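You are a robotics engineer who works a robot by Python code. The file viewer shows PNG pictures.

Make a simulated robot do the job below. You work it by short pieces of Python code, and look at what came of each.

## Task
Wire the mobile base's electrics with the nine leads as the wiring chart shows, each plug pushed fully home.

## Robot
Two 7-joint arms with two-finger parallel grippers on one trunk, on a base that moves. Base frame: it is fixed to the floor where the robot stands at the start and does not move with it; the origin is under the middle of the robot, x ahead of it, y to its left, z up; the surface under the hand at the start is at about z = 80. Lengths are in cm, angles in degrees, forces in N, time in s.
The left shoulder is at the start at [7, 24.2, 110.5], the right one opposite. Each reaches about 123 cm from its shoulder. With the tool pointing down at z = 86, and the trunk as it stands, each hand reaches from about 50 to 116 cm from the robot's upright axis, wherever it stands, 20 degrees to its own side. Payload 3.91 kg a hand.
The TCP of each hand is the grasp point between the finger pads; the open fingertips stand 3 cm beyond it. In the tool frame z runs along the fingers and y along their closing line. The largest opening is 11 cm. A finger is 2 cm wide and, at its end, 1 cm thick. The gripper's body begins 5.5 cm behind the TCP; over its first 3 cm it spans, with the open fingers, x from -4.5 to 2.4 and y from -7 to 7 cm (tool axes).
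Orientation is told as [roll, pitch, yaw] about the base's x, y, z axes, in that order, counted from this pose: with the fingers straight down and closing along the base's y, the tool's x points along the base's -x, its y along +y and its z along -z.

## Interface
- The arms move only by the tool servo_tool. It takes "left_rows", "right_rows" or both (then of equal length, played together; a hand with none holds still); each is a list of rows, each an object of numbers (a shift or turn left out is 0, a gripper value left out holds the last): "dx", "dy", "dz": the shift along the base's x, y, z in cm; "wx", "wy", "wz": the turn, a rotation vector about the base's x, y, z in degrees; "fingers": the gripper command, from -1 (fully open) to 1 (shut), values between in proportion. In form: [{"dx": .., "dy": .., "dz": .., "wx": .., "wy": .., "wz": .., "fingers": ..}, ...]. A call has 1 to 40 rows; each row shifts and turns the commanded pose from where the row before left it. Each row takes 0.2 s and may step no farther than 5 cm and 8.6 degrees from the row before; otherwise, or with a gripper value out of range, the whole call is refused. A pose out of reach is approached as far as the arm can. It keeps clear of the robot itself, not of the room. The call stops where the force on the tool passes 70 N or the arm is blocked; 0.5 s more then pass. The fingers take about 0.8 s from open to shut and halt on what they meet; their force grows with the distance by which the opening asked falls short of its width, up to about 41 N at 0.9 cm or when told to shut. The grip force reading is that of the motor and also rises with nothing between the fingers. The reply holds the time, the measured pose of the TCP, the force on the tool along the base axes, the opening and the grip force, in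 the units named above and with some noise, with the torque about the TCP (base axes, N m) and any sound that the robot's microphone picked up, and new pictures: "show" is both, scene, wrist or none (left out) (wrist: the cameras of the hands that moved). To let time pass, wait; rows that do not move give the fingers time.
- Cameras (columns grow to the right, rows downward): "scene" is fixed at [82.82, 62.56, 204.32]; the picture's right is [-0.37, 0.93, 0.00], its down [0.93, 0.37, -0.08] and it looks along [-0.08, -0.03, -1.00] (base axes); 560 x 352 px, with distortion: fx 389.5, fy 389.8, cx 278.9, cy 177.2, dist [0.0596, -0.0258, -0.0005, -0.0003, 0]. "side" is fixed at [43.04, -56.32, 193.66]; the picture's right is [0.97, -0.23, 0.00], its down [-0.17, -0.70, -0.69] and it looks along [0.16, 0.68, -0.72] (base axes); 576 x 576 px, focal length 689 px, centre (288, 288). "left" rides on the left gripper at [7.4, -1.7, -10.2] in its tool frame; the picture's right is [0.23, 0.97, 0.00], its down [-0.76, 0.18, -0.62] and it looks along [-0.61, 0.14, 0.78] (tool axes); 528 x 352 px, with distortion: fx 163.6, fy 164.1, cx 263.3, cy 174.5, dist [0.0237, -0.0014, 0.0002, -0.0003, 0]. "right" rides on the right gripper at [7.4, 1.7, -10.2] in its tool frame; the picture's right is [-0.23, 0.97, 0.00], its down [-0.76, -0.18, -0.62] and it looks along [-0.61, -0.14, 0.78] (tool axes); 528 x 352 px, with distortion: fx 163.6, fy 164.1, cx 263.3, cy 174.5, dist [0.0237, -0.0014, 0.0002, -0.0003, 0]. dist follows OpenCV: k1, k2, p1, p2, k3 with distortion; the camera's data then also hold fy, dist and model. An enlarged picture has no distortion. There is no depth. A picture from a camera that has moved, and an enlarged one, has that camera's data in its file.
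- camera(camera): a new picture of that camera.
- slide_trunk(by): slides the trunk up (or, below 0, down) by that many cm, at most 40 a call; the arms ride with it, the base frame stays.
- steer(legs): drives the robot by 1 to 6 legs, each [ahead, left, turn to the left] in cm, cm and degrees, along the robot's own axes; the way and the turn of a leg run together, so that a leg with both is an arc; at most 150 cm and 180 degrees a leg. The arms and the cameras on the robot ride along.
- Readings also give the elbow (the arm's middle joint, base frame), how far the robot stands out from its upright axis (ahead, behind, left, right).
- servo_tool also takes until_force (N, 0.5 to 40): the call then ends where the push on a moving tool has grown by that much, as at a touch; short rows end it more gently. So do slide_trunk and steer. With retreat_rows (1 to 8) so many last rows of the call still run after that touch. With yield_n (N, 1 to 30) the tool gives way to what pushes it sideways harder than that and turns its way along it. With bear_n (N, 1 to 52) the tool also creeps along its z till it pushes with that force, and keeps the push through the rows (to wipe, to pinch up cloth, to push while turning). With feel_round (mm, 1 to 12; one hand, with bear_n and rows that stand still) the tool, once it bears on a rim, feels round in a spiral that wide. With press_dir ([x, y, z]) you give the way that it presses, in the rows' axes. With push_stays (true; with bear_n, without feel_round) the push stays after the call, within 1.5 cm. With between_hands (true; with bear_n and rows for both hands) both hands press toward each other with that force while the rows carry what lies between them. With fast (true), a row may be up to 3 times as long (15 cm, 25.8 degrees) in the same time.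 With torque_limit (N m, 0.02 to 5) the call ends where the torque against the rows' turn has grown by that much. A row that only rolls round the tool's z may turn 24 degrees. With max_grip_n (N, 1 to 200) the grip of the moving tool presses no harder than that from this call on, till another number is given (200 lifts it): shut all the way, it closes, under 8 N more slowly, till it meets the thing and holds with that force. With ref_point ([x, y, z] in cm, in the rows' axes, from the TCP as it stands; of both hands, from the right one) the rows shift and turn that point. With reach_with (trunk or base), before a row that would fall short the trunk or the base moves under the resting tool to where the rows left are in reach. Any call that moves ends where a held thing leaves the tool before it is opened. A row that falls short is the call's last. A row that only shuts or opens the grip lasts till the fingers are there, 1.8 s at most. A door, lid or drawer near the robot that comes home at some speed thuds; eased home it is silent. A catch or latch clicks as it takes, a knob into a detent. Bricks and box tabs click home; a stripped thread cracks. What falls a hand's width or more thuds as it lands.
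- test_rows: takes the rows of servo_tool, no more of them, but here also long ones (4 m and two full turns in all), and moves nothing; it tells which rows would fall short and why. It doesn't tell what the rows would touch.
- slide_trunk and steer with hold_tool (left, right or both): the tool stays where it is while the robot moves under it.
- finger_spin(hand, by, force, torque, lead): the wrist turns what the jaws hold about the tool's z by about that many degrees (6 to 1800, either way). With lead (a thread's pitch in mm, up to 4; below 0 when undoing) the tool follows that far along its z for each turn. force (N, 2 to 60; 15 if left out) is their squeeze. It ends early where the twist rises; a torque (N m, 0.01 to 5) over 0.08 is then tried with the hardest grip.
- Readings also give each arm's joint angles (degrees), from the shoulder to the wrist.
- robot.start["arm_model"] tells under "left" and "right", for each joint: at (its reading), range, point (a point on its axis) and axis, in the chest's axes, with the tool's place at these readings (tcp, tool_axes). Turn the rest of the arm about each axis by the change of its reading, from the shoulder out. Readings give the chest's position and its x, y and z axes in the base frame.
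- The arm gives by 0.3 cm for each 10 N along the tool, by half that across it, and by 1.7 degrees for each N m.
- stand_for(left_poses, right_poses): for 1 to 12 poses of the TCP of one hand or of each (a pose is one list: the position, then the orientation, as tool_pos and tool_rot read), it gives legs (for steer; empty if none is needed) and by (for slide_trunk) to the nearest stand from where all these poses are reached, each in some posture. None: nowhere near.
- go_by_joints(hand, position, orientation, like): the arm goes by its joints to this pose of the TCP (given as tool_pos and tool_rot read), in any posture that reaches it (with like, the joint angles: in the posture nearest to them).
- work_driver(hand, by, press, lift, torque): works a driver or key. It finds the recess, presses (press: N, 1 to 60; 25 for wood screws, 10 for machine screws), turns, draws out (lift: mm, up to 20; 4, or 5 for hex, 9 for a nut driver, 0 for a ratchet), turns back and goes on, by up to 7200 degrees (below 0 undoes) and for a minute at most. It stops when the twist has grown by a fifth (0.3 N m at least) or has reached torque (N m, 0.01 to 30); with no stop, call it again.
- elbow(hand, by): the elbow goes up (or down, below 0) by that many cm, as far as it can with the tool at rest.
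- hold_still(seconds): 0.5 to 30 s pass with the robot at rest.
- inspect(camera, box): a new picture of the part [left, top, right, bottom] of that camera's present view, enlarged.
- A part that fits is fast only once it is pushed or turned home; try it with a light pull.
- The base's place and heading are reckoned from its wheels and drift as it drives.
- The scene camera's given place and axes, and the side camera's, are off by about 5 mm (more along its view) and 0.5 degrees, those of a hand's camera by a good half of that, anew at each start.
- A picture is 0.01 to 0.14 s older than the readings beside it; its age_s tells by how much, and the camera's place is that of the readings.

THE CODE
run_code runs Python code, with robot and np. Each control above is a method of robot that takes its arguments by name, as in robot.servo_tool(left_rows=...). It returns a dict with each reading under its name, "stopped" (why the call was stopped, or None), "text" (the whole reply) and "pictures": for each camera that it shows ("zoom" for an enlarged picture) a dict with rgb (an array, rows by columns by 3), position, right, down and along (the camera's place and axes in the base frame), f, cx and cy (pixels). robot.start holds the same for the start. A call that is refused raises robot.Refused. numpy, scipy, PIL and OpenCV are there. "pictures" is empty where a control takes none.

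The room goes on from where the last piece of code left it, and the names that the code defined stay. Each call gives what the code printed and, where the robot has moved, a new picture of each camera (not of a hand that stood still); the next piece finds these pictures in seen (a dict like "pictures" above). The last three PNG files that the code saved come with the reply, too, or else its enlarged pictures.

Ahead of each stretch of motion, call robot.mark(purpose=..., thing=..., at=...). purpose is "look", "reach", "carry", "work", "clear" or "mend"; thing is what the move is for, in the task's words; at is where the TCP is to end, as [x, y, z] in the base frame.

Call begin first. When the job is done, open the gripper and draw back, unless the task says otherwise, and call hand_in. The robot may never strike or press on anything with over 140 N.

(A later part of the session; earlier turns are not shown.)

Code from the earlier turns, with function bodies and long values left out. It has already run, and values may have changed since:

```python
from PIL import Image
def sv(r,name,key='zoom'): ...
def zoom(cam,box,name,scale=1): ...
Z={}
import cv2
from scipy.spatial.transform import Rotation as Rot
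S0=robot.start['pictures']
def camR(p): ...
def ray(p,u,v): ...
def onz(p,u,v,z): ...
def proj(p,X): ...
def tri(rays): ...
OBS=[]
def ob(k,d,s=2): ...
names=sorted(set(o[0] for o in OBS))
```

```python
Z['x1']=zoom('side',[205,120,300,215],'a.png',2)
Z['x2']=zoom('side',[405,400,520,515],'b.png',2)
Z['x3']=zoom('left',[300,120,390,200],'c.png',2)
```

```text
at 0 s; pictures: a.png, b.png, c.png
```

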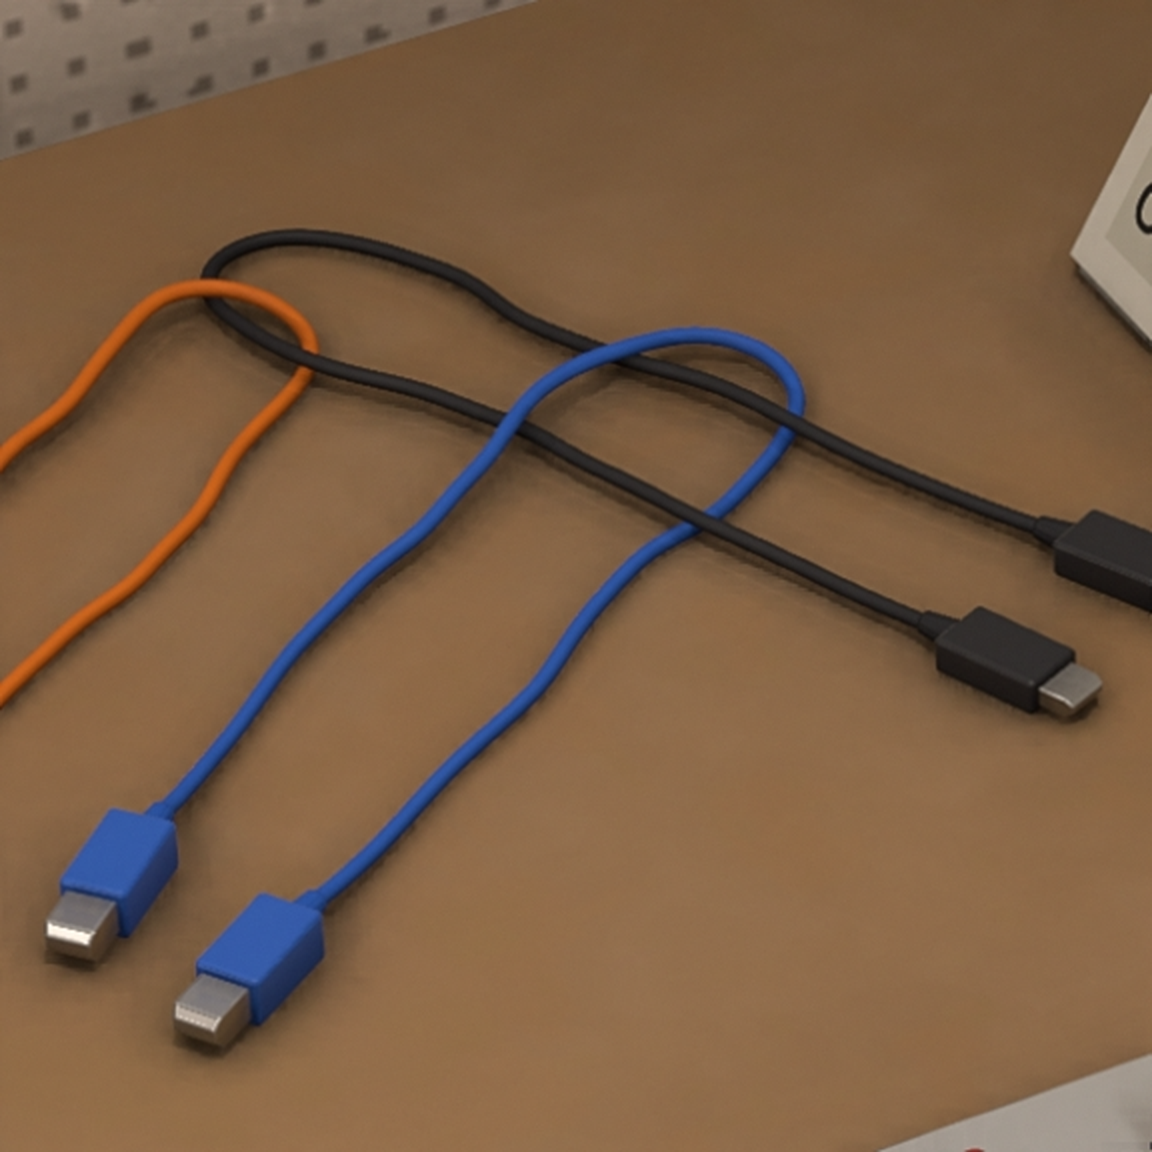

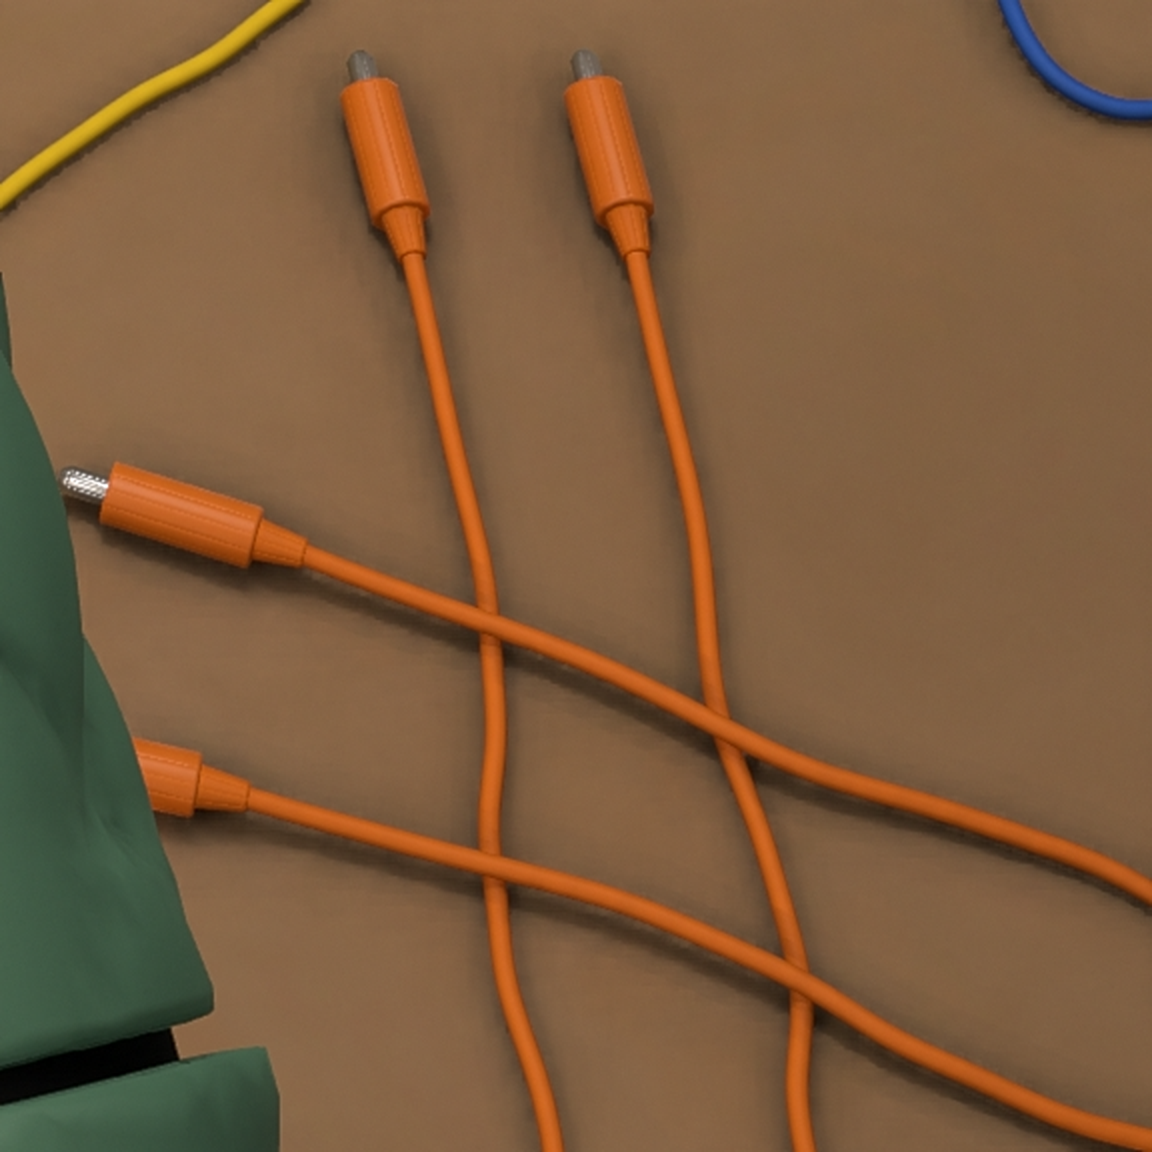

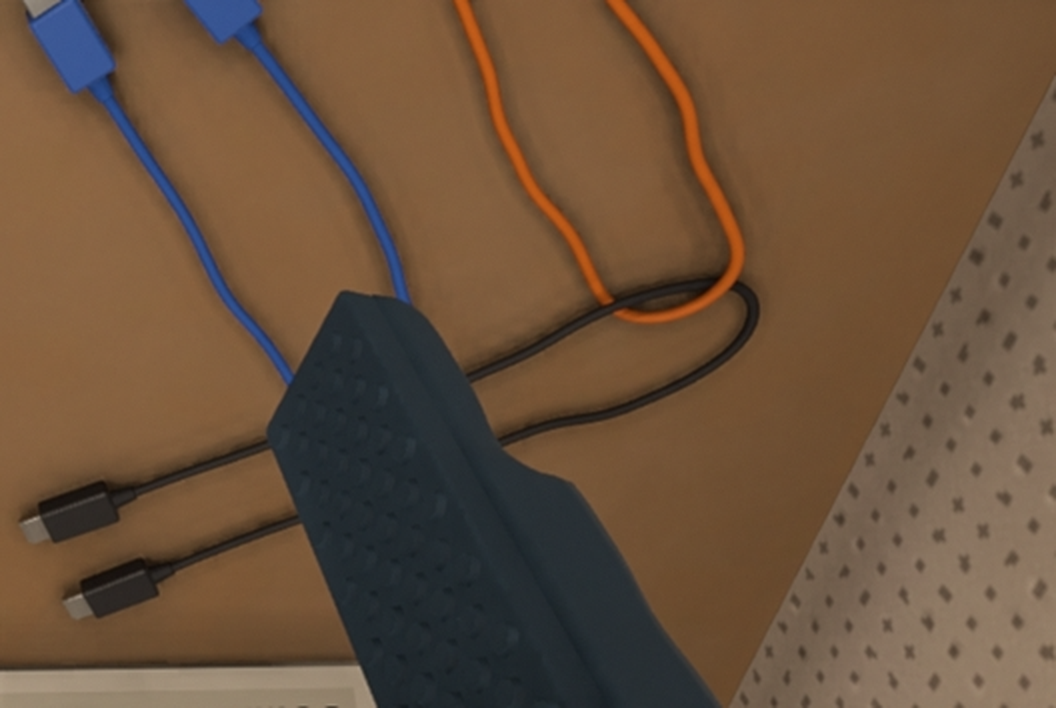

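```python
from scipy.optimize import least_squares
OBS=[o for o in OBS if o[0] not in('bR1','bR2')]
ob('b',dict(bR1=(432,481),bR2=(404,519))); ob('p2',dict(bR2=(1030,484),bR1=(975,485)))
CAMOF={'a':'scene','b':'scene','c':'scene','s1':'scene','s2':'scene','s3':'scene','s4':'scene','p1':'side','p2':'side','p3':'side','x1':'side','x2':'side','l0':'left','r0':'right','x3':'left'}
def toolR(rot):
    return (Rot.from_euler('xyz',rot,degrees=True).as_matrix())@np.diag([-1.,1,-1])
def toolrot(R):
    return Rot.from_matrix(R@np.diag([-1.,1,-1])).as_euler('xyz',degrees=True)
CE={c:np.zeros(6) for c in ['scene','side','left','right']}  # in camera axes: shift cm, rot deg
def corr(p,cam,e=None):
    e=CE[cam] if e is None else e
    R=camR(p)
    U,_,Vt=np.linalg.svd(R);R=U@Vt
    q=dict(p); q['position']=np.array(p['position'])+R.T@e[:3]
    R2=Rot.from_rotvec(np.radians(e[3:])).as_matrix()@R
    q['right'],q['down'],q['along']=R2
    return q
PT={}
BOX={'SU':['SU_OUT'],'LD':['LD_DC','LD_USB'],'RD':['RD_DC','RD_USB'],'P':['P_IN','P_STOP','P_A','P_B','P_C'],'C':['C_DC','C_USB1','C_USB2','C_LAN1','C_LAN2'],'scr':['scrNL','scrNR','scrFL','scrFR'],'o':['oL1','oL2','oF1','oF2'],'b':['bL1','bL2','bR1','bR2'],'k':['kL1','kL2','kF1','kF2']}
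def bundle(verbose=True):
    names=sorted(set(o[0] for o in OBS)-{'btn'}); cams=list(CE)
    X0=[]
    for n in names:
        if n in PT: X0.append(PT[n]);continue
        rs=[ray(corr(Z[k],CAMOF[k]),u,v) for (m,k,u,v) in OBS if m==n]
        if len(rs)>1: X0.append(tri(rs)[0])
        else: o,d=rs[0]; X0.append(o+d*(84-o[2])/d[2])
    x0=np.concatenate([np.concatenate([CE[c] for c in cams]),np.ravel(X0)])
    keys=sorted(set(o[1] for o in OBS))
    def f(x):
        E={c:x[6*i:6*i+6] for i,c in enumerate(cams)}; P=dict(zip(names,x[24:].reshape(-1,3)))
        res=[]
        for k in keys:
            q=corr(Z[k],CAMOF[k],E[CAMOF[k]]); oo=[o for o in OBS if o[1]==k and o[0] in P]
            uv=proj(q,[P[o[0]] for o in oo]); 
            for o,w in zip(oo,uv):
                s=(3 if o[0][0] in 'obk' and o[0][1] in 'LFR' else 0.7)
                res+=list((w-np.array(o[2:]))/s)
        for c in cams:
            sg=[.5,.5,.9,.5,.5,.5] if c in('scene','side') else [.3,.3,.4,.3,.3,.3]
            res+=list(E[c]/sg)
        for b,l in BOX.items():
            zs=np.array([P[n][2] for n in l if n in P]); res+=list((zs-zs.mean())/(0.01 if b not in 'obk' else 0.1))
        return np.array(res)
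    s=least_squares(f,x0,loss='soft_l1')
    for i,c in enumerate(cams): CE[c]=s.x[6*i:6*i+6]
    PT.update(dict(zip(names,s.x[24:].reshape(-1,3))))
    if verbose:
        print('rms',np.sqrt(np.mean(s.fun**2)))
        for c in cams: print(c,CE[c].round(2))
bundle()
d=PT['P_IN']-PT['C_LAN2']; TH=np.degrees(np.arctan2(d[1],d[0]))-90; print(TH)
def uvz(X):
    c,s=np.cos(np.radians(TH)),np.sin(np.radians(TH)); return np.array([c*X[0]+s*X[1],-s*X[0]+c*X[1],X[2]])
def xyz(U):
    c,s=np.cos(np.radians(TH)),np.sin(np.radians(TH)); return np.array([c*U[0]-s*U[1],s*U[0]+c*U[1],U[2]])
for n,X in PT.items(): print(n,X.round(2),uvz(X).round(2))
```

```text
rms 0.19395198151630155
scene [-0.11 -0.02  0.4   0.13  0.69  0.18]
side [ 0.09  0.09  0.25  0.07  0.01 -0.13]
left [ 0.13  0.03 -0.2   0.    0.18 -0.03]
right [-0.05  0.02  0.08  0.1   0.04  0.05]
15.27241834380348
ARM_LAN [89.75 46.74 84.36] [98.89 21.45 84.36]
B_OUT [83.95 67.94 85.59] [98.88 43.43 85.59]
C_DC [78.32 42.26 84.26] [86.69 20.14 84.26]
C_LAN1 [81.95 28.96 84.26] [86.69  6.35 84.26]
C_LAN2 [83.17 24.51 84.26] [86.69  1.74 84.26]
C_USB1 [79.53 37.83 84.26] [86.68 15.55 84.26]
C_USB2 [80.75 33.4  84.26] [86.69 10.95 84.26]
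LD_DC [63.77 49.28 83.81] [74.5  30.74 83.81]
LD_USB [64.99 44.84 83.81] [74.5  26.14 83.81]
P_A [73.91 58.46 84.29] [86.7  36.93 84.29]
P_B [75.12 54.03 84.29] [86.7  32.34 84.29]
P_C [76.33 49.6  84.29] [86.7  27.74 84.29]
P_IN [71.48 67.34 84.29] [86.69 46.13 84.29]
P_STOP [72.69 62.9  84.29] [86.69 41.53 84.29]
RD_DC [68.37 32.39 83.81] [74.49 13.24 83.81]
RD_USB [69.6  27.97 83.81] [74.51  8.65 83.81]
SC_LAN [93.44 33.26 83.77] [98.9   7.47 83.77]
SU_OUT [59.11 66.35 84.29] [74.5  48.43 84.29]
bL1 [56.44 85.81 80.61] [77.05 67.91 80.61]
bL2 [58.63 82.26 80.61] [78.22 63.91 80.61]
bR1 [113.97  31.9   80.61] [118.35   0.75  80.61]
bR2 [116.16  31.38  80.62] [120.32  -0.32  80.62]
kF1 [96.34 58.22 80.36] [108.28  30.79  80.36]
kF2 [99.32 60.99 80.36] [111.88  32.67  80.36]
kL1 [79.73 89.31 80.37] [100.44  65.16  80.37]
kL2 [83.27 92.41 80.37] [104.67  67.21  80.37]
oF1 [99.59 39.77 80.49] [106.55  12.13  80.49]
oF2 [103.72  40.24  80.49] [110.66  11.49  80.49]
oL1 [46.39 88.79 80.48] [68.13 73.44 80.48]
oL2 [49.66 86.4  80.49] [70.66 70.27 80.49]
scrFL [84.6  77.23 80.86] [101.95  52.21  80.86]
scrFR [99.23 23.64 80.86] [101.96  -3.33  80.86]
scrNL [52.2  68.39 80.86] [68.37 52.23 80.86]
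scrNR [66.85 14.79 80.86] [68.38 -3.34 80.86]
at 0 s; pictures: none, as the robot has not moved
```

```python
from PIL import ImageDraw
def xyzs(U):
    U=np.asarray(U,float); c,s=np.cos(np.radians(TH)),np.sin(np.radians(TH))
    return np.stack([c*U[...,0]-s*U[...,1],s*U[...,0]+c*U[...,1],U[...,2]],-1)
def ortho(pics,u0,u1,v0,v1,z,ppc,name=None,grid=10):
    # top view: u up, v to the left
    H,W=int((u1-u0)*ppc),int((v1-v0)*ppc)
    uu=u1-(np.arange(H)+.5)/ppc; vv=v1-(np.arange(W)+.5)/ppc
    U,V=np.meshgrid(uu,vv,indexing='ij'); X=xyzs(np.stack([U,V,np.full_like(U,z)],-1)).reshape(-1,3)
    out=np.zeros((H,W,3),np.uint8)
    for q in pics:
        m=proj(q,X).reshape(H,W,2).astype(np.float32)-0.5
        im=cv2.remap(q['rgb'],m[...,0],m[...,1],cv2.INTER_CUBIC)
        h,w=q['rgb'].shape[:2]; ok=(m[...,0]>1)&(m[...,0]<w-2)&(m[...,1]>1)&(m[...,1]<h-2)&(((X-q['position'])@q['along']).reshape(H,W)>0)
        out[ok]=im[ok]
    im=Image.fromarray(out)
    if grid:
        dr=ImageDraw.Draw(im,'RGBA')
        for u in np.arange(np.ceil(u0/grid)*grid,u1,grid):
            y=(u1-u)*ppc; dr.line([(0,y),(W,y)],fill=(255,255,255,60)); dr.text((2,y-11),'%g'%u,fill=(0,255,255,255))
        for v in np.arange(np.ceil(v0/grid)*grid,v1,grid):
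            x=(v1-v)*ppc; dr.line([(x,0),(x,H)],fill=(255,255,255,60)); dr.text((x+2,2),'%g'%v,fill=(0,255,255,255))
    if name: im.save(name)
    return im
def scenemap(name='map.png',z=80.4,ppc=9,u0=50,u1=140,v0=-55,v1=105):
    ps=[corr(robot.camera(camera='scene')['pictures']['scene'],'scene')]
    for bx in [[0,60,250,216],[0,196,250,352],[235,60,485,216],[235,196,485,352]]:
        ps.append(corr(robot.inspect(camera='scene',box=bx)['pictures']['zoom'],'scene'))
    return ortho(ps,u0,u1,v0,v1,z,ppc,name)
scenemap('map.png')
Z['g1']=zoom('side',[115,0,260,145],'a.png',2)
Z['g2']=zoom('scene',[340,40,450,130],'b.png',2)
```

```text
at 0 s; pictures: map.png, a.png, b.png
```

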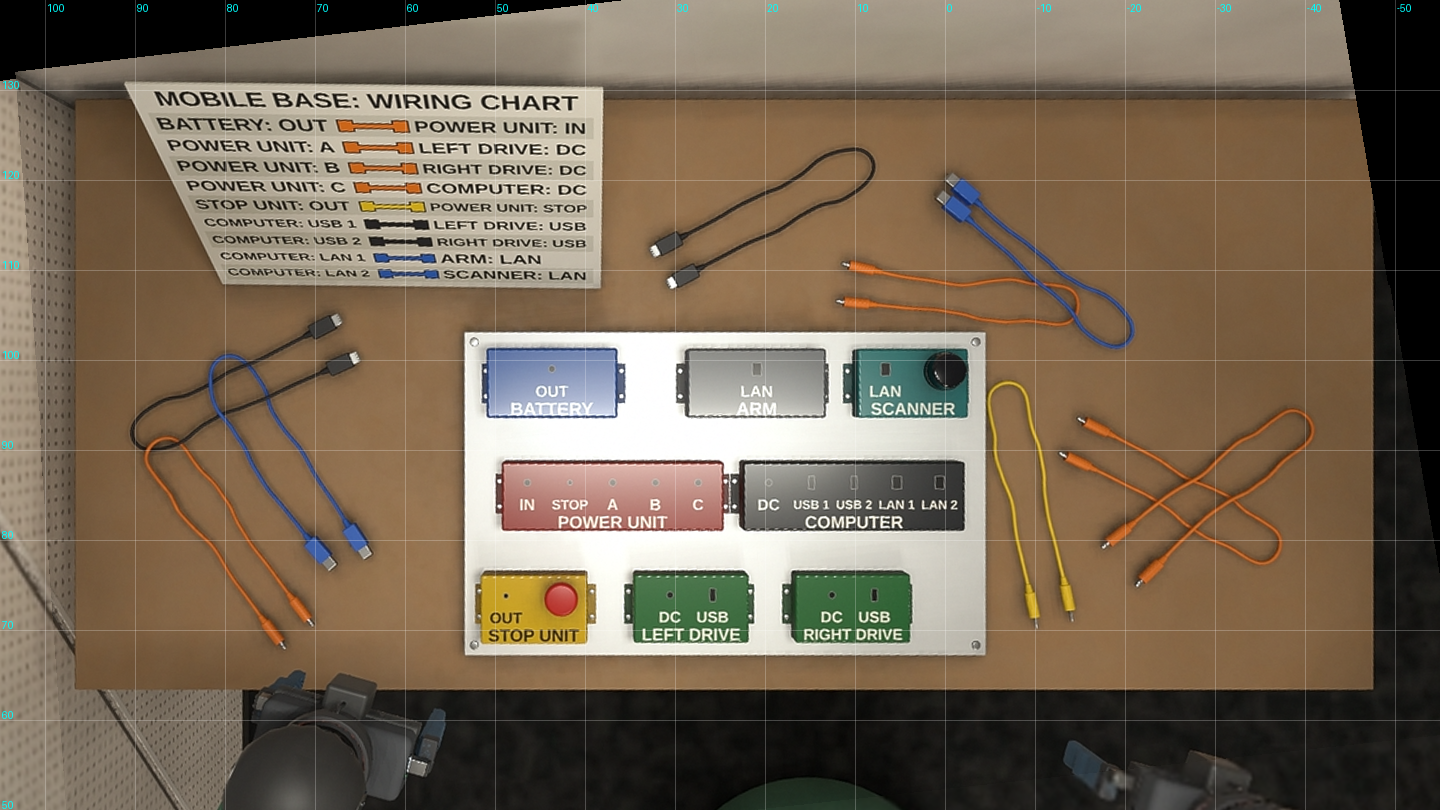

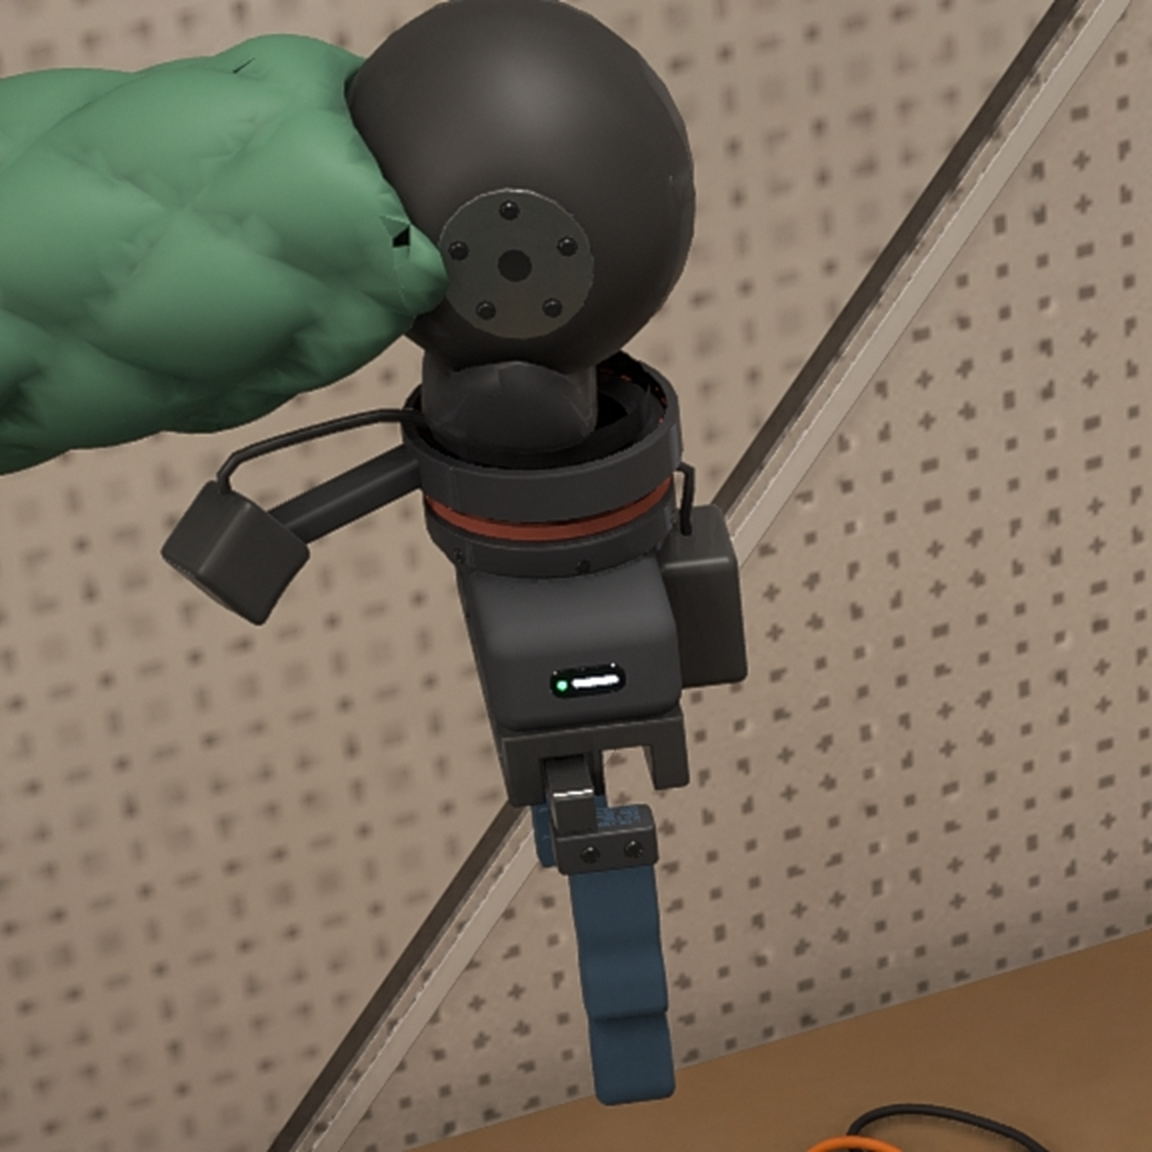

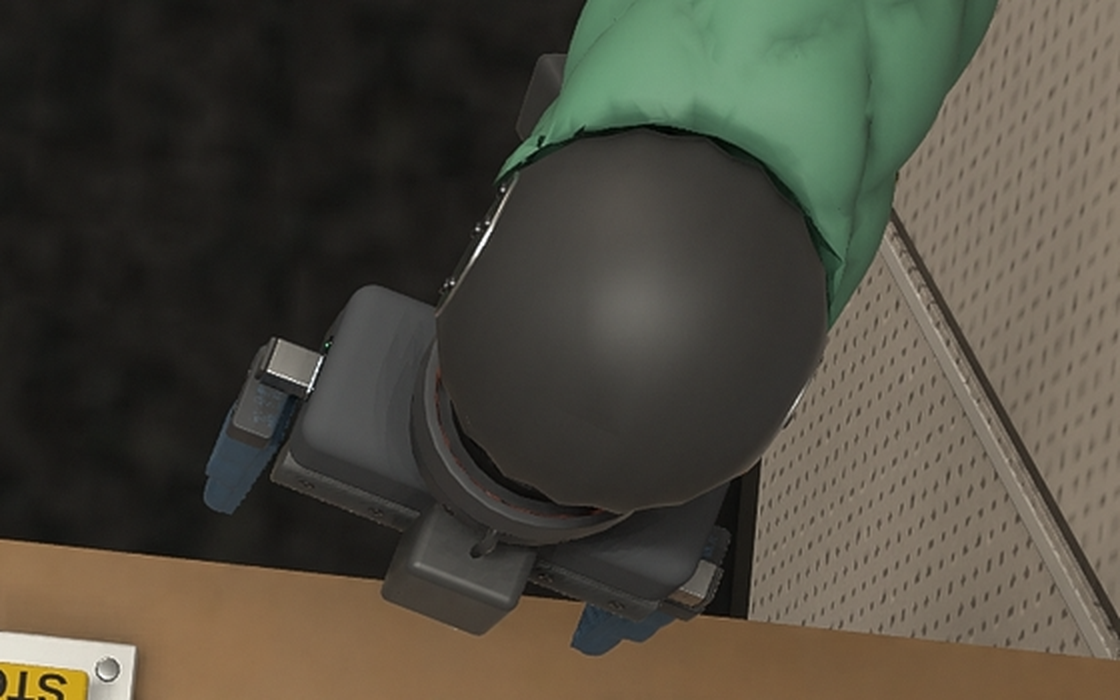

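```python
AM=robot.start['arm_model']
class Arm:
    def __init__(s,m):
        s.at=np.array(m['at']);s.rng=np.array(m['range']);s.P=np.array(m['point']);A=np.array(m['axis']);s.A=A/np.linalg.norm(A,axis=1)[:,None]
        s.tcp=np.array(m['tcp']);R=np.array(m['tool_axes']).T;U,_,Vt=np.linalg.svd(R);s.R=U@Vt
        s.K=[np.array([[0,-a[2],a[1]],[a[2],0,-a[0]],[-a[1],a[0],0]]) for a in s.A]; s.K2=[k@k for k in s.K]
    def fk(s,q):
        R=np.eye(3);t=np.zeros(3);P=np.zeros((7,3));A=np.zeros((7,3)); d=np.radians(q-s.at); sn=np.sin(d);cs=1-np.cos(d)
        for i in range(7):
            P[i]=R@s.P[i]+t;A[i]=R@s.A[i]
            Ri=np.eye(3)+sn[i]*s.K[i]+cs[i]*s.K2[i]
            t=t+R@(s.P[i]-Ri@s.P[i]);R=R@Ri
        return R@s.tcp+t,R@s.R,P,A
ARM={h:Arm(AM[h]) for h in ('left','right')}
st=robot.start
for h in ARM:
    p,R,P,A=ARM[h].fk(np.array(st[h+'_joint angles']))
    C=np.array(st['chest axes']).T
    print(h,C@p+st['chest position'],C@P[3]+st['chest position'],toolrot(C@R))
    p,R,P,A=ARM[h].fk(np.zeros(7)); print(p.round(1),R.round(2),P.round(1),A.round(2),sep='\n')
# walls
sd=corr(S0['side'],'side'); sc=corr(S0['scene'],'scene')
print('pegboard floor line',[uvz(onz(sd,u,v,0)).round(1) for u,v in [(10,408),(170,361)]],[uvz(onz(sc,u,v,0)).round(1) for u,v in [(424,100),(423,115)]])
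print('chart top', tri([ray(sd,346,44),ray(sc,447,345)]), tri([ray(sd,439,120),ray(sc,271,323)]))
print(uvz(tri([ray(sd,346,44),ray(sc,447,345)])[0]),uvz(tri([ray(sd,439,120),ray(sc,271,323)])[0]))
r=robot.test_rows(right_rows=[dict(dx=5,dz=-5,wx=30)]); print(r.keys()); print(r['text'])
```

```text
left [ 51.7820171   73.62818937 114.78139835] [  2.2831146   75.99185003 125.91239956] [ 0.11759105 -0.36418206 -0.05121103]
[   7.1   24.3 -122.8]
[[-1.   -0.    0.01]
 [-0.    1.    0.  ]
 [-0.01  0.   -1.  ]]
[[   6.2   15.1    0.2]
 [   6.2   23.7    0.2]
 [   6.3   23.8  -16. ]
 [  10.3   24.   -53.8]
 [   6.7   24.1  -69.8]
 [   7.    24.2 -103.8]
 [   7.    24.2 -109.3]]
[[ 0.   -1.   -0.  ]
 [ 1.    0.    0.01]
 [-0.01 -0.    1.  ]
 [ 0.   -1.   -0.  ]
 [-0.01 -0.    1.  ]
 [ 0.   -1.   -0.  ]
 [-0.01 -0.    1.  ]]
right [ 62.66913787   8.01860029 111.01722464] [ 59.4910155  -37.53407022 109.30019866] [ 0.25029634 -0.36390938  0.03918504]
[   7.1  -24.2 -123. ]
[[-1.   -0.    0.01]
 [ 0.    1.    0.  ]
 [-0.01  0.   -1.  ]]
[[   6.2  -16.1    0. ]
 [   6.2  -24.8   -0. ]
 [   6.3  -24.7  -16.2]
 [  10.3  -24.5  -54.1]
 [   6.7  -24.4  -70.1]
 [   7.   -24.3 -104. ]
 [   7.   -24.3 -109.5]]
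[[ 0.   -1.   -0.  ]
 [-1.    0.   -0.01]
 [ 0.01  0.   -1.  ]
 [ 0.   -1.   -0.  ]
 [ 0.01  0.   -1.  ]
 [ 0.   -1.   -0.  ]
 [ 0.01  0.   -1.  ]]
pegboard floor line [array([ 8.1, 93.8,  0. ]), array([62.4, 86.4,  0. ])] [array([ 31.1, 105.5,   0. ]), array([ 39.1, 105.7,   0. ])]
chart top (array([ 98.68405462, 110.6239355 , 105.64407739]), [0.35999586642789, 0.3599958664279359]) (array([109.36511412,  69.90937918, 105.73949471]), [0.2617794868808451, 0.26177948688082453])
[124.33826736  80.72293981 105.64407739] [123.91755016  38.63276132 105.73949471]
dict_keys(['stopped', 'text', 'every row is in reach', 'pictures'])
every row is in reach
at 0 s; pictures: scene, side
```

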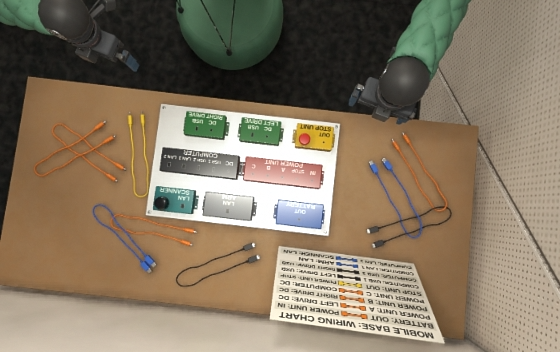

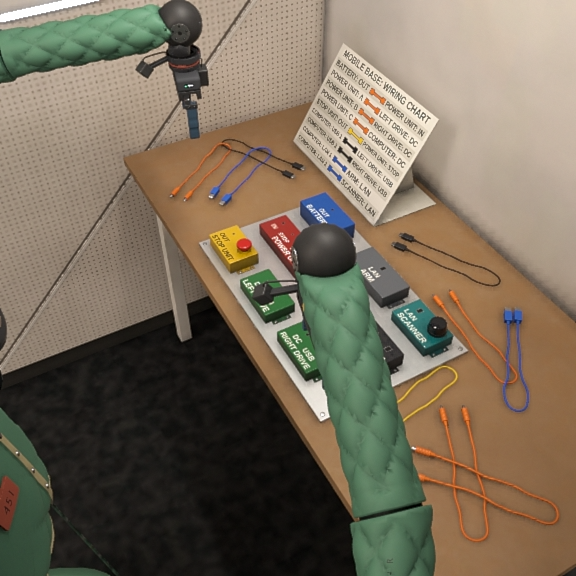

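```python
def zoomat(cam,X,half=None):
    # 6x enlargement centred on a world point (odometry frame)
    full=robot.camera(camera=cam)['pictures'][cam]
    h,w=full['rgb'].shape[:2]
    u,v=proj(corr(full,cam),X)[0]; hw,hh=(w/12,h/12) if half is None else (half,half*h/w)
    u=np.clip(u,hw,w-hw); v=np.clip(v,hh,h-hh)
    p=robot.inspect(camera=cam,box=[int(round(u-hw)),int(round(v-hh)),int(round(u+hw)),int(round(v+hh))])['pictures']['zoom']
    return p
tiles=[]
for nm,(u,v) in dict(oL=(71,73),bL=(80,67),kL=(102,68),kF=(111,30),oF=(108,9),bR=(118,-1),y=(73,-12),oA=(78,-21),oB=(91,-15)).items():
    q=corr(zoomat('scene',xyz([u,v,80.5])),'scene')
    im=ortho([q],u-6,u+6,v-6,v+6,80.5,36,grid=2); tiles.append(np.array(im))
Image.fromarray(np.vstack([np.hstack(tiles[i*3:i*3+3]) for i in range(3)])).save('a.png')
```

```text
at 0 s; pictures: a.png
```

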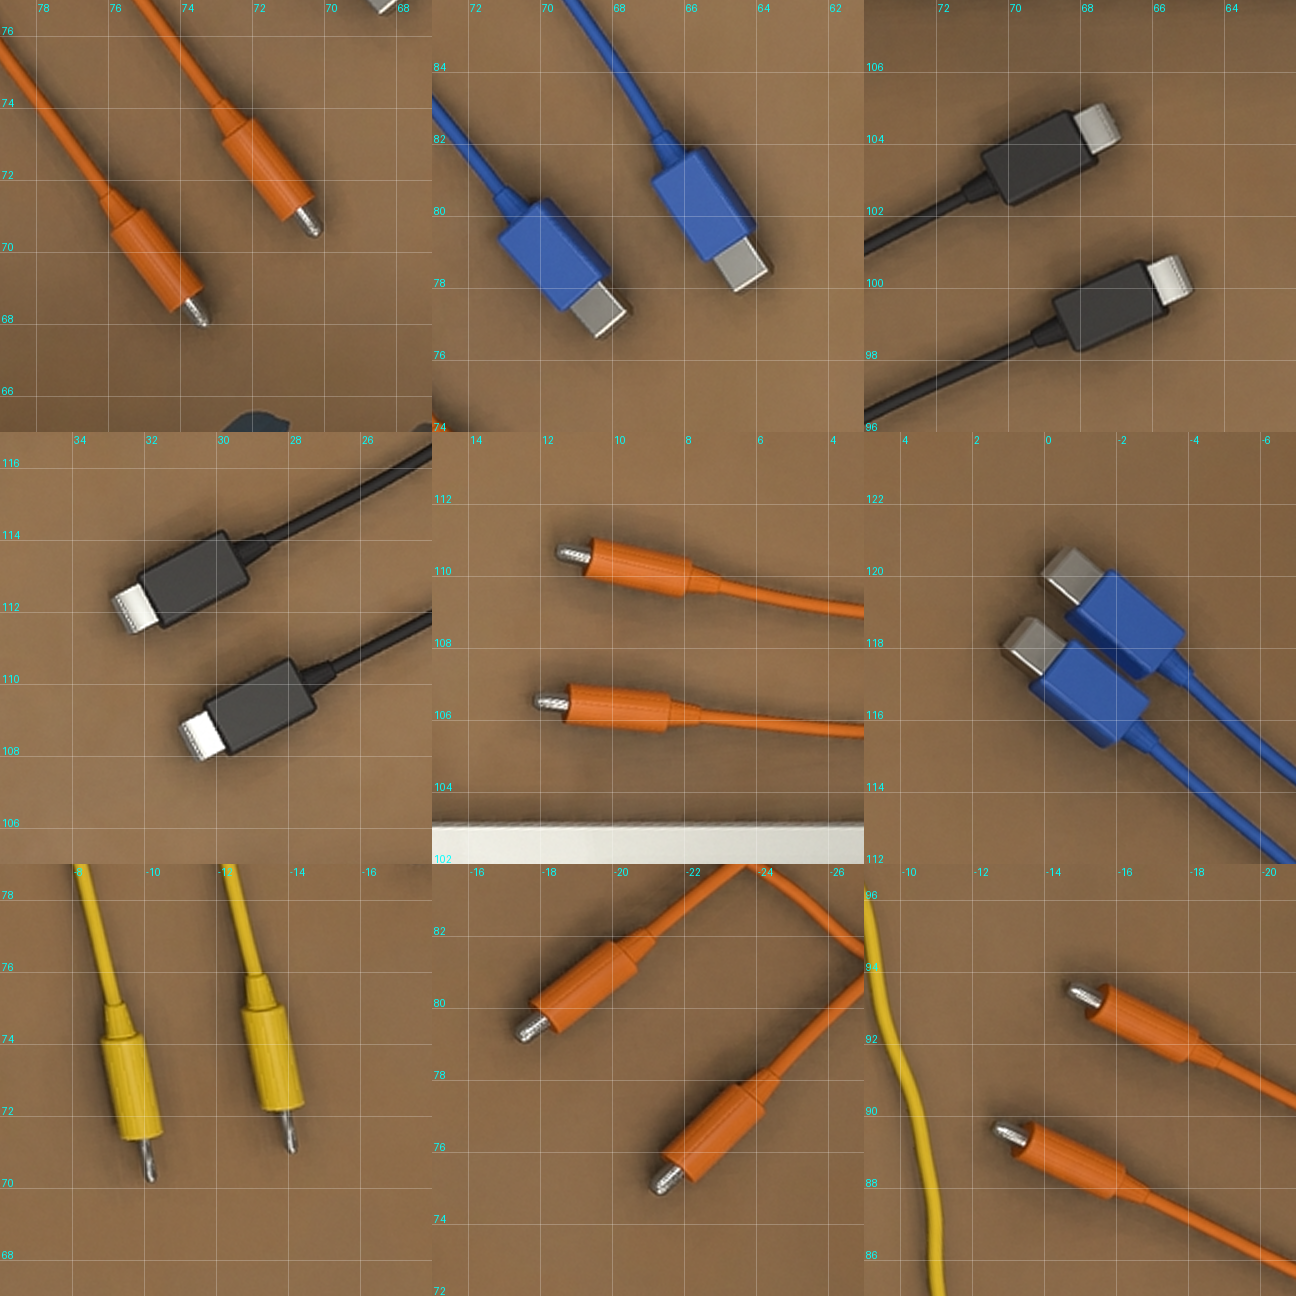

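```python
def Rx(a):
    c,s=np.cos(a),np.sin(a);return np.array([[1,0,0],[0,c,-s],[0,s,c]])
def Ry(a):
    c,s=np.cos(a),np.sin(a);return np.array([[c,0,s],[0,1,0],[-s,0,c]])
def Rz(a):
    c,s=np.cos(a),np.sin(a);return np.array([[c,-s,0],[s,c,0],[0,0,1]])
rad=np.radians
D0=np.diag([-1.,1,-1])
RNG=ARM['left'].rng
EU=np.array([3.7,0,-54.]);EF=np.array([-3.7,0,-50.])
def shoulder(h,stand):
    u,v,hd,z=stand; return np.array([u,v,z])+Rz(rad(hd))@np.array([6.6,24.3 if h=='left' else -24.3,0])
def fkT(h,q,stand):
    sg=1 if h=='left' else -1; q=rad(q)
    R=Rz(rad(stand[2]))@Ry(-q[0])@Rx(sg*q[1])@Rz(q[2]); S=shoulder(h,stand); E=S+R@EU
    R=R@Ry(-q[3]); W=E+R@EF; R=R@Rz(q[4])@Ry(-q[5])@Rz(q[6])@D0
    return W+19*R[:,2],R,E,W
SW=rad(np.arange(-180,180,4.))
def ikT(h,p,R,stand,sw=SW):
    # returns q[n,2,7], elbow[n,3] for all swivel angles, both wrist flips
    sg=1 if h=='left' else -1; B=Rz(rad(stand[2])); S=shoulder(h,stand); W=p-19*R[:,2]; w=B.T@(W-S); L=np.linalg.norm(w)
    a,b=np.linalg.norm(EU),np.linalg.norm(EF); c=(L*L-a*a-b*b)/(2*a*b)
    if abs(c)>1: return None
    q4=np.arccos(c)+np.arctan2(3.7,54)+np.arctan2(3.7,50)
    w0=EU+Ry(-q4)@EF; e1=w0/np.linalg.norm(w0); e2=np.array([0,1.,0]); e3=np.cross(e1,e2)
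    n=w/L; t=np.cross([0,0,1.],n); t/=np.linalg.norm(t); t3=np.cross(n,t)
    f2=np.cos(sw)[:,None]*t+np.sin(sw)[:,None]*t3; f3=np.cross(n,f2)
    Rs=n[None,:,None]*e1[None,None,:]+f2[:,:,None]*e2[None,None,:]+f3[:,:,None]*e3[None,None,:]
    # Rs=Ry(-q1)Rx(sg q2)Rz(q3)
    x=-np.arcsin(np.clip(Rs[:,1,2],-1,1)); y=np.arctan2(Rs[:,0,2],Rs[:,2,2]); z=np.arctan2(Rs[:,1,0],Rs[:,1,1])
    wrap=lambda a:(a+np.pi)%(2*np.pi)-np.pi
    Rw=np.einsum('nji,jk->nik',Rs@Ry(-q4),B.T@R@D0)
    b6=np.arccos(np.clip(Rw[:,2,2],-1,1)); a5=np.arctan2(Rw[:,1,2],Rw[:,0,2]); c7=np.arctan2(Rw[:,2,1],-Rw[:,2,0])
    out=[]
    for (q1,q2,q3) in [(-y,sg*x,z),(wrap(-y+np.pi),wrap(np.pi-sg*x),wrap(z+np.pi))]:
        for (q5,q6,q7) in [(a5,-b6,c7),(wrap(a5+np.pi),b6,wrap(c7+np.pi))]:
            out.append(np.stack([q1,q2,q3,np.full_like(q1,q4),q5,q6,q7],1))
    return np.degrees(np.stack(out,1)),S+(Rs@EU)@B.T
RT=Rz(rad(TH))   # table -> base
def standnow(r):
    x,y,hd=r['robot x, y, heading']; U=uvz([x,y,r['chest position'][2]]); return np.array([U[0],U[1],hd-TH,U[2]])
for h in ARM:
    q=np.array(st[h+'_joint angles']); p,R,E,W=fkT(h,q,standnow(st)); print(xyz(p),xyz(E),toolrot(RT@R))
    Q,E=ikT(h,p,R,standnow(st),rad(np.arange(-180,180,.5))); d=np.abs(Q-q).max(2); i=np.unravel_index(d.argmin(),d.shape); print(Q[i],i)
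def Rpick(phi,beta):
    d=np.array([np.cos(rad(phi)),np.sin(rad(phi)),0]); k=np.array([0,0,1.]); b=rad(beta)
    z=np.sin(b)*d-np.cos(b)*k; x=np.cos(b)*d+np.sin(b)*k; return np.stack([x,np.cross(z,x),z],1)
def Rins(psi,beta): return Rpick(psi,beta-90)   # psi: the side that the wrist leans to
def margin(Q): return np.minimum(Q-RNG[:,0],RNG[:,1]-Q).min(-1)
def segdist_ok(h,E,W,stand):
    # clearance of elbow/forearm from left wall, table stuff, chart, trunk
    t=np.linspace(0,1,6)[None,:,None]; F=E[:,None,:]*(1-t)+W[None,None,:]*t; rr=np.array([8,7.5,7,6.5,6,5.])
    c=(99-F[...,1]-rr).min(1)
    overp=(F[...,0]>62)&(F[...,0]<108)&(F[...,1]>-10)&(F[...,1]<58)
    c=np.minimum(c,np.where(F[...,0]>55,F[...,2]-rr-np.where(overp,90,81),99).min(1))
    S=shoulder(h,stand); A=S[None,None,:]*(1-t)+E[:,None,:]*t
    c=np.minimum(c,np.where(A[...,0]>55,A[...,2]-8-88,99).min(1))
    tr=np.hypot(E[:,0]-stand[0],E[:,1]-stand[1])-26
    return np.minimum(c,tr)
def best(h,p,R,stand):
    r=ikT(h,p,R,stand)
    if r is None: return -99,None,None
    Q,E=r; m=margin(Q); c=segdist_ok(h,E,p-19*R[:,2],stand); m=np.where(c[:,None]>2,m,-50)
    i=np.unravel_index(m.argmax(),m.shape); return m[i],Q[i],E[i[0]]
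PICK=dict(oL1=(69.8,74.6,-144),oL2=(72.3,71.5,-143),bL1=(78.9,69.6,-141),bL2=(80.3,65.4,-146),kL1=(99.5,67.2,-68),kL2=(103.6,69.2,-63),kF1=(109.3,28.8,117),kF2=(112.9,30.6,117),oF1=(106.4,9.8,84),oF2=(110.2,9.3,80),bR1=(116.7,-1.2,51),bR2=(118.6,-2.2,50),y1=(72.8,-9.6,-169),y2=(73.6,-13.6,-170),oA1=(80.6,-19.2,128),oA2=(76.5,-22.8,136),oB1=(88.8,-14.7,64),oB2=(92.6,-16.7,61))
for stand in [(15,20,0,110),(25,20,0,110),(25,20,0,125),(30,25,0,140),(30,10,0,125),(30,35,0,125)]:
    print('stand',stand)
    for h in ['left','right']:
        print(' ',h,' '.join('%s:%d'%(n,best(h,np.array([u,v,82.5]),Rpick(ph,55),stand)[0]) for n,(u,v,ph) in PICK.items() if n[-1]=='1'))
        print(' ',h,' '.join('%s:%s'%(n,[int(best(h,uvz(PT[n])+[0,0,3],Rins(ps,55),stand)[0]) for ps in (90,180,-90,0)]) for n in ['SU_OUT','B_OUT','P_C','RD_USB','SC_LAN']))
```

```text
[ 52.00650306  73.84559912 114.69290685] [  2.43703523  76.30288567 125.81594815] [ 0.12499245 -0.35674626 -0.1420715 ]
[ 29.40645215 108.18608512 -18.69009135 103.1        108.06671579
 -97.30726035   6.76955697] (np.int64(549), np.int64(2))
[ 33.46407841 -82.61568649 112.53228205] [ 57.32286204 -43.69139034 109.32767621] [ -2.04140106  -0.93265385 -35.47364931]
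[ 86.91890677  17.69144916 -64.61023564 108.1        -85.38677403
 113.87868288 -89.40187855] (np.int64(501), np.int64(1))
stand (15, 20, 0, 110)
  left oL1:19 bL1:13 kL1:15 kF1:2 oF1:-50 bR1:-50 y1:-50 oA1:-15 oB1:-2
  left SU_OUT:[19, 4, 17, 22] B_OUT:[49, 35, 20, 17] P_C:[33, 22, 21, 27] RD_USB:[24, 20, 21, 34] SC_LAN:[45, 38, 16, 20]
  right oL1:-99 bL1:-99 kL1:-99 kF1:33 oF1:-50 bR1:64 y1:-50 oA1:29 oB1:36
  right SU_OUT:[8, 21, 35, 22] B_OUT:[7, 27, 34, 11] P_C:[21, 30, 38, 28] RD_USB:[20, 6, 17, 29] SC_LAN:[21, 36, 52, 20]
stand (25, 20, 0, 110)
  left oL1:19 bL1:19 kL1:17 kF1:7 oF1:-50 bR1:2 y1:-50 oA1:-6 oB1:-3
  left SU_OUT:[8, -7, 5, 18] B_OUT:[37, 21, 20, 21] P_C:[20, 10, 21, 29] RD_USB:[13, 11, 21, 32] SC_LAN:[43, 36, 19, 27]
  right oL1:-24 bL1:-23 kL1:-99 kF1:39 oF1:-50 bR1:52 y1:-50 oA1:31 oB1:23
  right SU_OUT:[8, 17, 26, 24] B_OUT:[11, 28, 38, 21] P_C:[23, 19, 25, 33] RD_USB:[12, -4, 5, 20] SC_LAN:[20, 23, 36, 24]
stand (25, 20, 0, 125)
  left oL1:18 bL1:15 kL1:52 kF1:8 oF1:-50 bR1:2 y1:-50 oA1:-8 oB1:-3
  left SU_OUT:[13, 0, 11, 23] B_OUT:[41, 26, 22, 25] P_C:[25, 15, 21, 32] RD_USB:[18, 16, 20, 37] SC_LAN:[48, 38, 19, 29]
  right oL1:-99 bL1:-99 kL1:-99 kF1:41 oF1:-50 bR1:59 y1:-50 oA1:39 oB1:31
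  right SU_OUT:[8, 17, 31, 23] B_OUT:[11, 28, 37, 20] P_C:[23, 24, 30, 35] RD_USB:[18, 2, 11, 25] SC_LAN:[22, 28, 41, 28]
stand (30, 25, 0, 140)
  left oL1:16 bL1:12 kL1:56 kF1:11 oF1:-50 bR1:-99 y1:-50 oA1:-99 oB1:-10
  left SU_OUT:[18, 7, 18, 27] B_OUT:[43, 29, 24, 32] P_C:[30, 23, 21, 35] RD_USB:[27, 22, 16, 35] SC_LAN:[42, 34, 16, 26]
  right oL1:-99 bL1:-99 kL1:-99 kF1:43 oF1:-50 bR1:65 y1:-50 oA1:42 oB1:42
  right SU_OUT:[11, 20, 32, 28] B_OUT:[15, 33, 42, 25] P_C:[21, 26, 32, 37] RD_USB:[17, 9, 17, 28] SC_LAN:[24, 31, 44, 32]
stand (30, 10, 0, 125)
  left oL1:26 bL1:21 kL1:57 kF1:10 oF1:-50 bR1:18 y1:-50 oA1:4 oB1:3
  left SU_OUT:[13, -2, 5, 19] B_OUT:[38, 20, 20, 25] P_C:[19, 7, 19, 31] RD_USB:[8, 5, 22, 25] SC_LAN:[37, 29, 22, 32]
  right oL1:-99 bL1:-99 kL1:-99 kF1:36 oF1:-50 bR1:51 y1:-50 oA1:32 oB1:22
  right SU_OUT:[0, 8, 24, 13] B_OUT:[2, 18, 28, 12] P_C:[17, 28, 30, 32] RD_USB:[20, 3, 7, 23] SC_LAN:[21, 26, 35, 31]
stand (30, 35, 0, 125)
  left oL1:8 bL1:5 kL1:6 kF1:7 oF1:-50 bR1:-99 y1:-50 oA1:-99 oB1:-26
  left SU_OUT:[5, -3, 11, 13] B_OUT:[7, 22, 21, 30] P_C:[24, 19, 22, 36] RD_USB:[25, 16, 9, 26] SC_LAN:[34, 24, 8, 19]
  right oL1:0 bL1:3 kL1:-1 kF1:50 oF1:-50 bR1:57 y1:-50 oA1:29 oB1:37
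  right SU_OUT:[18, 14, 14, 33] B_OUT:[22, 32, 38, 32] P_C:[22, 10, 19, 34] RD_USB:[6, -4, 8, 17] SC_LAN:[20, 21, 36, 27]
at 0 s; pictures: none, as the robot has not moved
```

```python
_fkT,_ikT=fkT,ikT
SGN={'left':np.ones(7),'right':np.array([1,1,-1,1,-1,1,-1.])}
def fkT(h,q,stand): return _fkT(h,np.array(q)*SGN[h],stand)
def ikT(h,p,R,stand,sw=SW):
    r=_ikT(h,p,R,stand,sw)
    return None if r is None else (r[0]*SGN[h],r[1])
p,R,E,W=fkT('right',st['right_joint angles'],standnow(st)); print(xyz(p),xyz(E),toolrot(RT@R))
def segdist_ok(h,E,W,stand,top=86):
    t=np.linspace(0,1,6)[None,:,None]; F=E[:,None,:]*(1-t)+W[None,None,:]*t; rr=np.array([8,7.5,7,6.5,6,5.])
    c=(99-F[...,1]-rr).min(1)
    overp=(F[...,0]>64)&(F[...,0]<106)&(F[...,1]>-6)&(F[...,1]<56)
    c=np.minimum(c,np.where(F[...,0]>55,F[...,2]-rr-np.where(overp,top,81),99).min(1))
    S=shoulder(h,stand); A=S[None,None,:]*(1-t)+E[:,None,:]*t
    c=np.minimum(c,np.where(A[...,0]>55,A[...,2]-8-88,99).min(1))
    tr=np.hypot(E[:,0]-stand[0],E[:,1]-stand[1])-26
    return np.minimum(c,tr)
for stand in [(20,10,0,120),(25,15,0,120),(25,15,0,135),(28,15,0,145),(25,20,0,130),(25,10,0,135),(20,15,0,135)]:
    print('stand',stand)
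    for h in ['left','right']:
        print(' ',h,' '.join('%s:%d'%(n,best(h,np.array([u,v,82.5]),Rpick(ph,55),stand)[0]) for n,(u,v,ph) in PICK.items() if n[-1]=='1' or n=='y2'))
        print(' ',h,' '.join('%s:%s'%(n,[int(best(h,uvz(PT[n])+[0,0,3],Rins(ps,55),stand)[0]) for ps in (90,180,-90,0)]) for n in ['SU_OUT','B_OUT','P_C','RD_USB','SC_LAN']))
```

```text
[ 62.60873382   8.29166442 110.96245923] [ 59.36336368 -37.32670373 109.21776837] [ 0.2463985  -0.35950446 -0.05753337]
stand (20, 10, 0, 120)
  left oL1:22 bL1:16 kL1:59 kF1:8 oF1:12 bR1:17 y1:34 y2:29 oA1:0 oB1:4
  left SU_OUT:[21, 4, 14, 24] B_OUT:[50, 31, 22, 20] P_C:[29, 16, 20, 27] RD_USB:[16, 10, 23, 35] SC_LAN:[49, 39, 21, 27]
  right oL1:-99 bL1:-99 kL1:-99 kF1:28 oF1:56 bR1:60 y1:21 y2:19 oA1:40 oB1:30
  right SU_OUT:[0, 11, 25, 12] B_OUT:[-1, 17, 26, 2] P_C:[16, 32, 39, 29] RD_USB:[22, 9, 16, 33] SC_LAN:[21, 36, 48, 26]
stand (25, 15, 0, 120)
  left oL1:22 bL1:18 kL1:55 kF1:8 oF1:13 bR1:14 y1:30 y2:25 oA1:-1 oB1:0
  left SU_OUT:[13, -2, 8, 22] B_OUT:[41, 24, 21, 22] P_C:[22, 11, 20, 31] RD_USB:[13, 10, 24, 32] SC_LAN:[44, 35, 22, 29]
  right oL1:-99 bL1:-99 kL1:-99 kF1:38 oF1:52 bR1:55 y1:21 y2:19 oA1:37 oB1:26
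  right SU_OUT:[4, 13, 29, 18] B_OUT:[6, 23, 33, 15] P_C:[21, 26, 30, 34] RD_USB:[18, 1, 9, 25] SC_LAN:[22, 27, 39, 28]
stand (25, 15, 0, 135)
  left oL1:22 bL1:27 kL1:66 kF1:11 oF1:13 bR1:9 y1:28 y2:23 oA1:-4 oB1:1
  left SU_OUT:[22, 8, 17, 30] B_OUT:[48, 32, 24, 28] P_C:[31, 20, 22, 34] RD_USB:[22, 19, 21, 37] SC_LAN:[51, 41, 23, 31]
  right oL1:-99 bL1:-99 kL1:-99 kF1:32 oF1:58 bR1:62 y1:24 y2:23 oA1:44 oB1:37
  right SU_OUT:[4, 16, 30, 17] B_OUT:[5, 23, 31, 12] P_C:[20, 33, 38, 34] RD_USB:[20, 11, 18, 33] SC_LAN:[23, 36, 47, 30]
stand (28, 15, 0, 145)
  left oL1:26 bL1:32 kL1:66 kF1:13 oF1:13 bR1:4 y1:26 y2:21 oA1:-10 oB1:1
  left SU_OUT:[27, 15, 20, 35] B_OUT:[52, 36, 25, 30] P_C:[35, 26, 23, 36] RD_USB:[28, 25, 21, 39] SC_LAN:[49, 42, 23, 31]
  right oL1:-99 bL1:-99 kL1:-99 kF1:29 oF1:56 bR1:59 y1:26 y2:27 oA1:47 oB1:44
  right SU_OUT:[4, 18, 30, 17] B_OUT:[4, 22, 30, 10] P_C:[20, 34, 43, 34] RD_USB:[20, 18, 24, 38] SC_LAN:[24, 40, 51, 33]
stand (25, 20, 0, 130)
  left oL1:18 bL1:16 kL1:56 kF1:10 oF1:10 bR1:4 y1:24 y2:19 oA1:-11 oB1:-3
  left SU_OUT:[16, 3, 14, 26] B_OUT:[44, 28, 22, 27] P_C:[28, 18, 21, 34] RD_USB:[21, 19, 20, 38] SC_LAN:[47, 38, 19, 28]
  right oL1:-99 bL1:-99 kL1:-99 kF1:39 oF1:59 bR1:63 y1:21 y2:20 oA1:40 oB1:35
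  right SU_OUT:[8, 18, 33, 23] B_OUT:[11, 28, 37, 19] P_C:[23, 27, 32, 34] RD_USB:[20, 5, 14, 28] SC_LAN:[23, 31, 44, 29]
stand (25, 10, 0, 135)
  left oL1:24 bL1:25 kL1:63 kF1:12 oF1:14 bR1:16 y1:33 y2:29 oA1:1 oB1:3
  left SU_OUT:[24, 9, 17, 31] B_OUT:[50, 32, 25, 26] P_C:[31, 19, 22, 32] RD_USB:[20, 16, 20, 37] SC_LAN:[50, 40, 23, 32]
  right oL1:-99 bL1:-99 kL1:-99 kF1:27 oF1:55 bR1:59 y1:25 y2:24 oA1:45 oB1:35
  right SU_OUT:[0, 12, 25, 12] B_OUT:[-1, 17, 26, 4] P_C:[16, 31, 41, 30] RD_USB:[20, 14, 19, 35] SC_LAN:[22, 38, 48, 31]
stand (20, 15, 0, 135)
  left oL1:21 bL1:25 kL1:64 kF1:10 oF1:12 bR1:-99 y1:26 y2:21 oA1:-11 oB1:1
  left SU_OUT:[27, 12, 20, 31] B_OUT:[56, 38, 25, 26] P_C:[37, 25, 22, 31] RD_USB:[27, 23, 22, 37] SC_LAN:[48, 42, 21, 27]
  right oL1:-99 bL1:-99 kL1:-99 kF1:25 oF1:55 bR1:57 y1:22 y2:22 oA1:42 oB1:42
  right SU_OUT:[4, 18, 30, 16] B_OUT:[1, 21, 28, 4] P_C:[20, 35, 44, 32] RD_USB:[21, 16, 23, 36] SC_LAN:[23, 42, 55, 29]
at 0 s; pictures: none, as the robot has not moved
```

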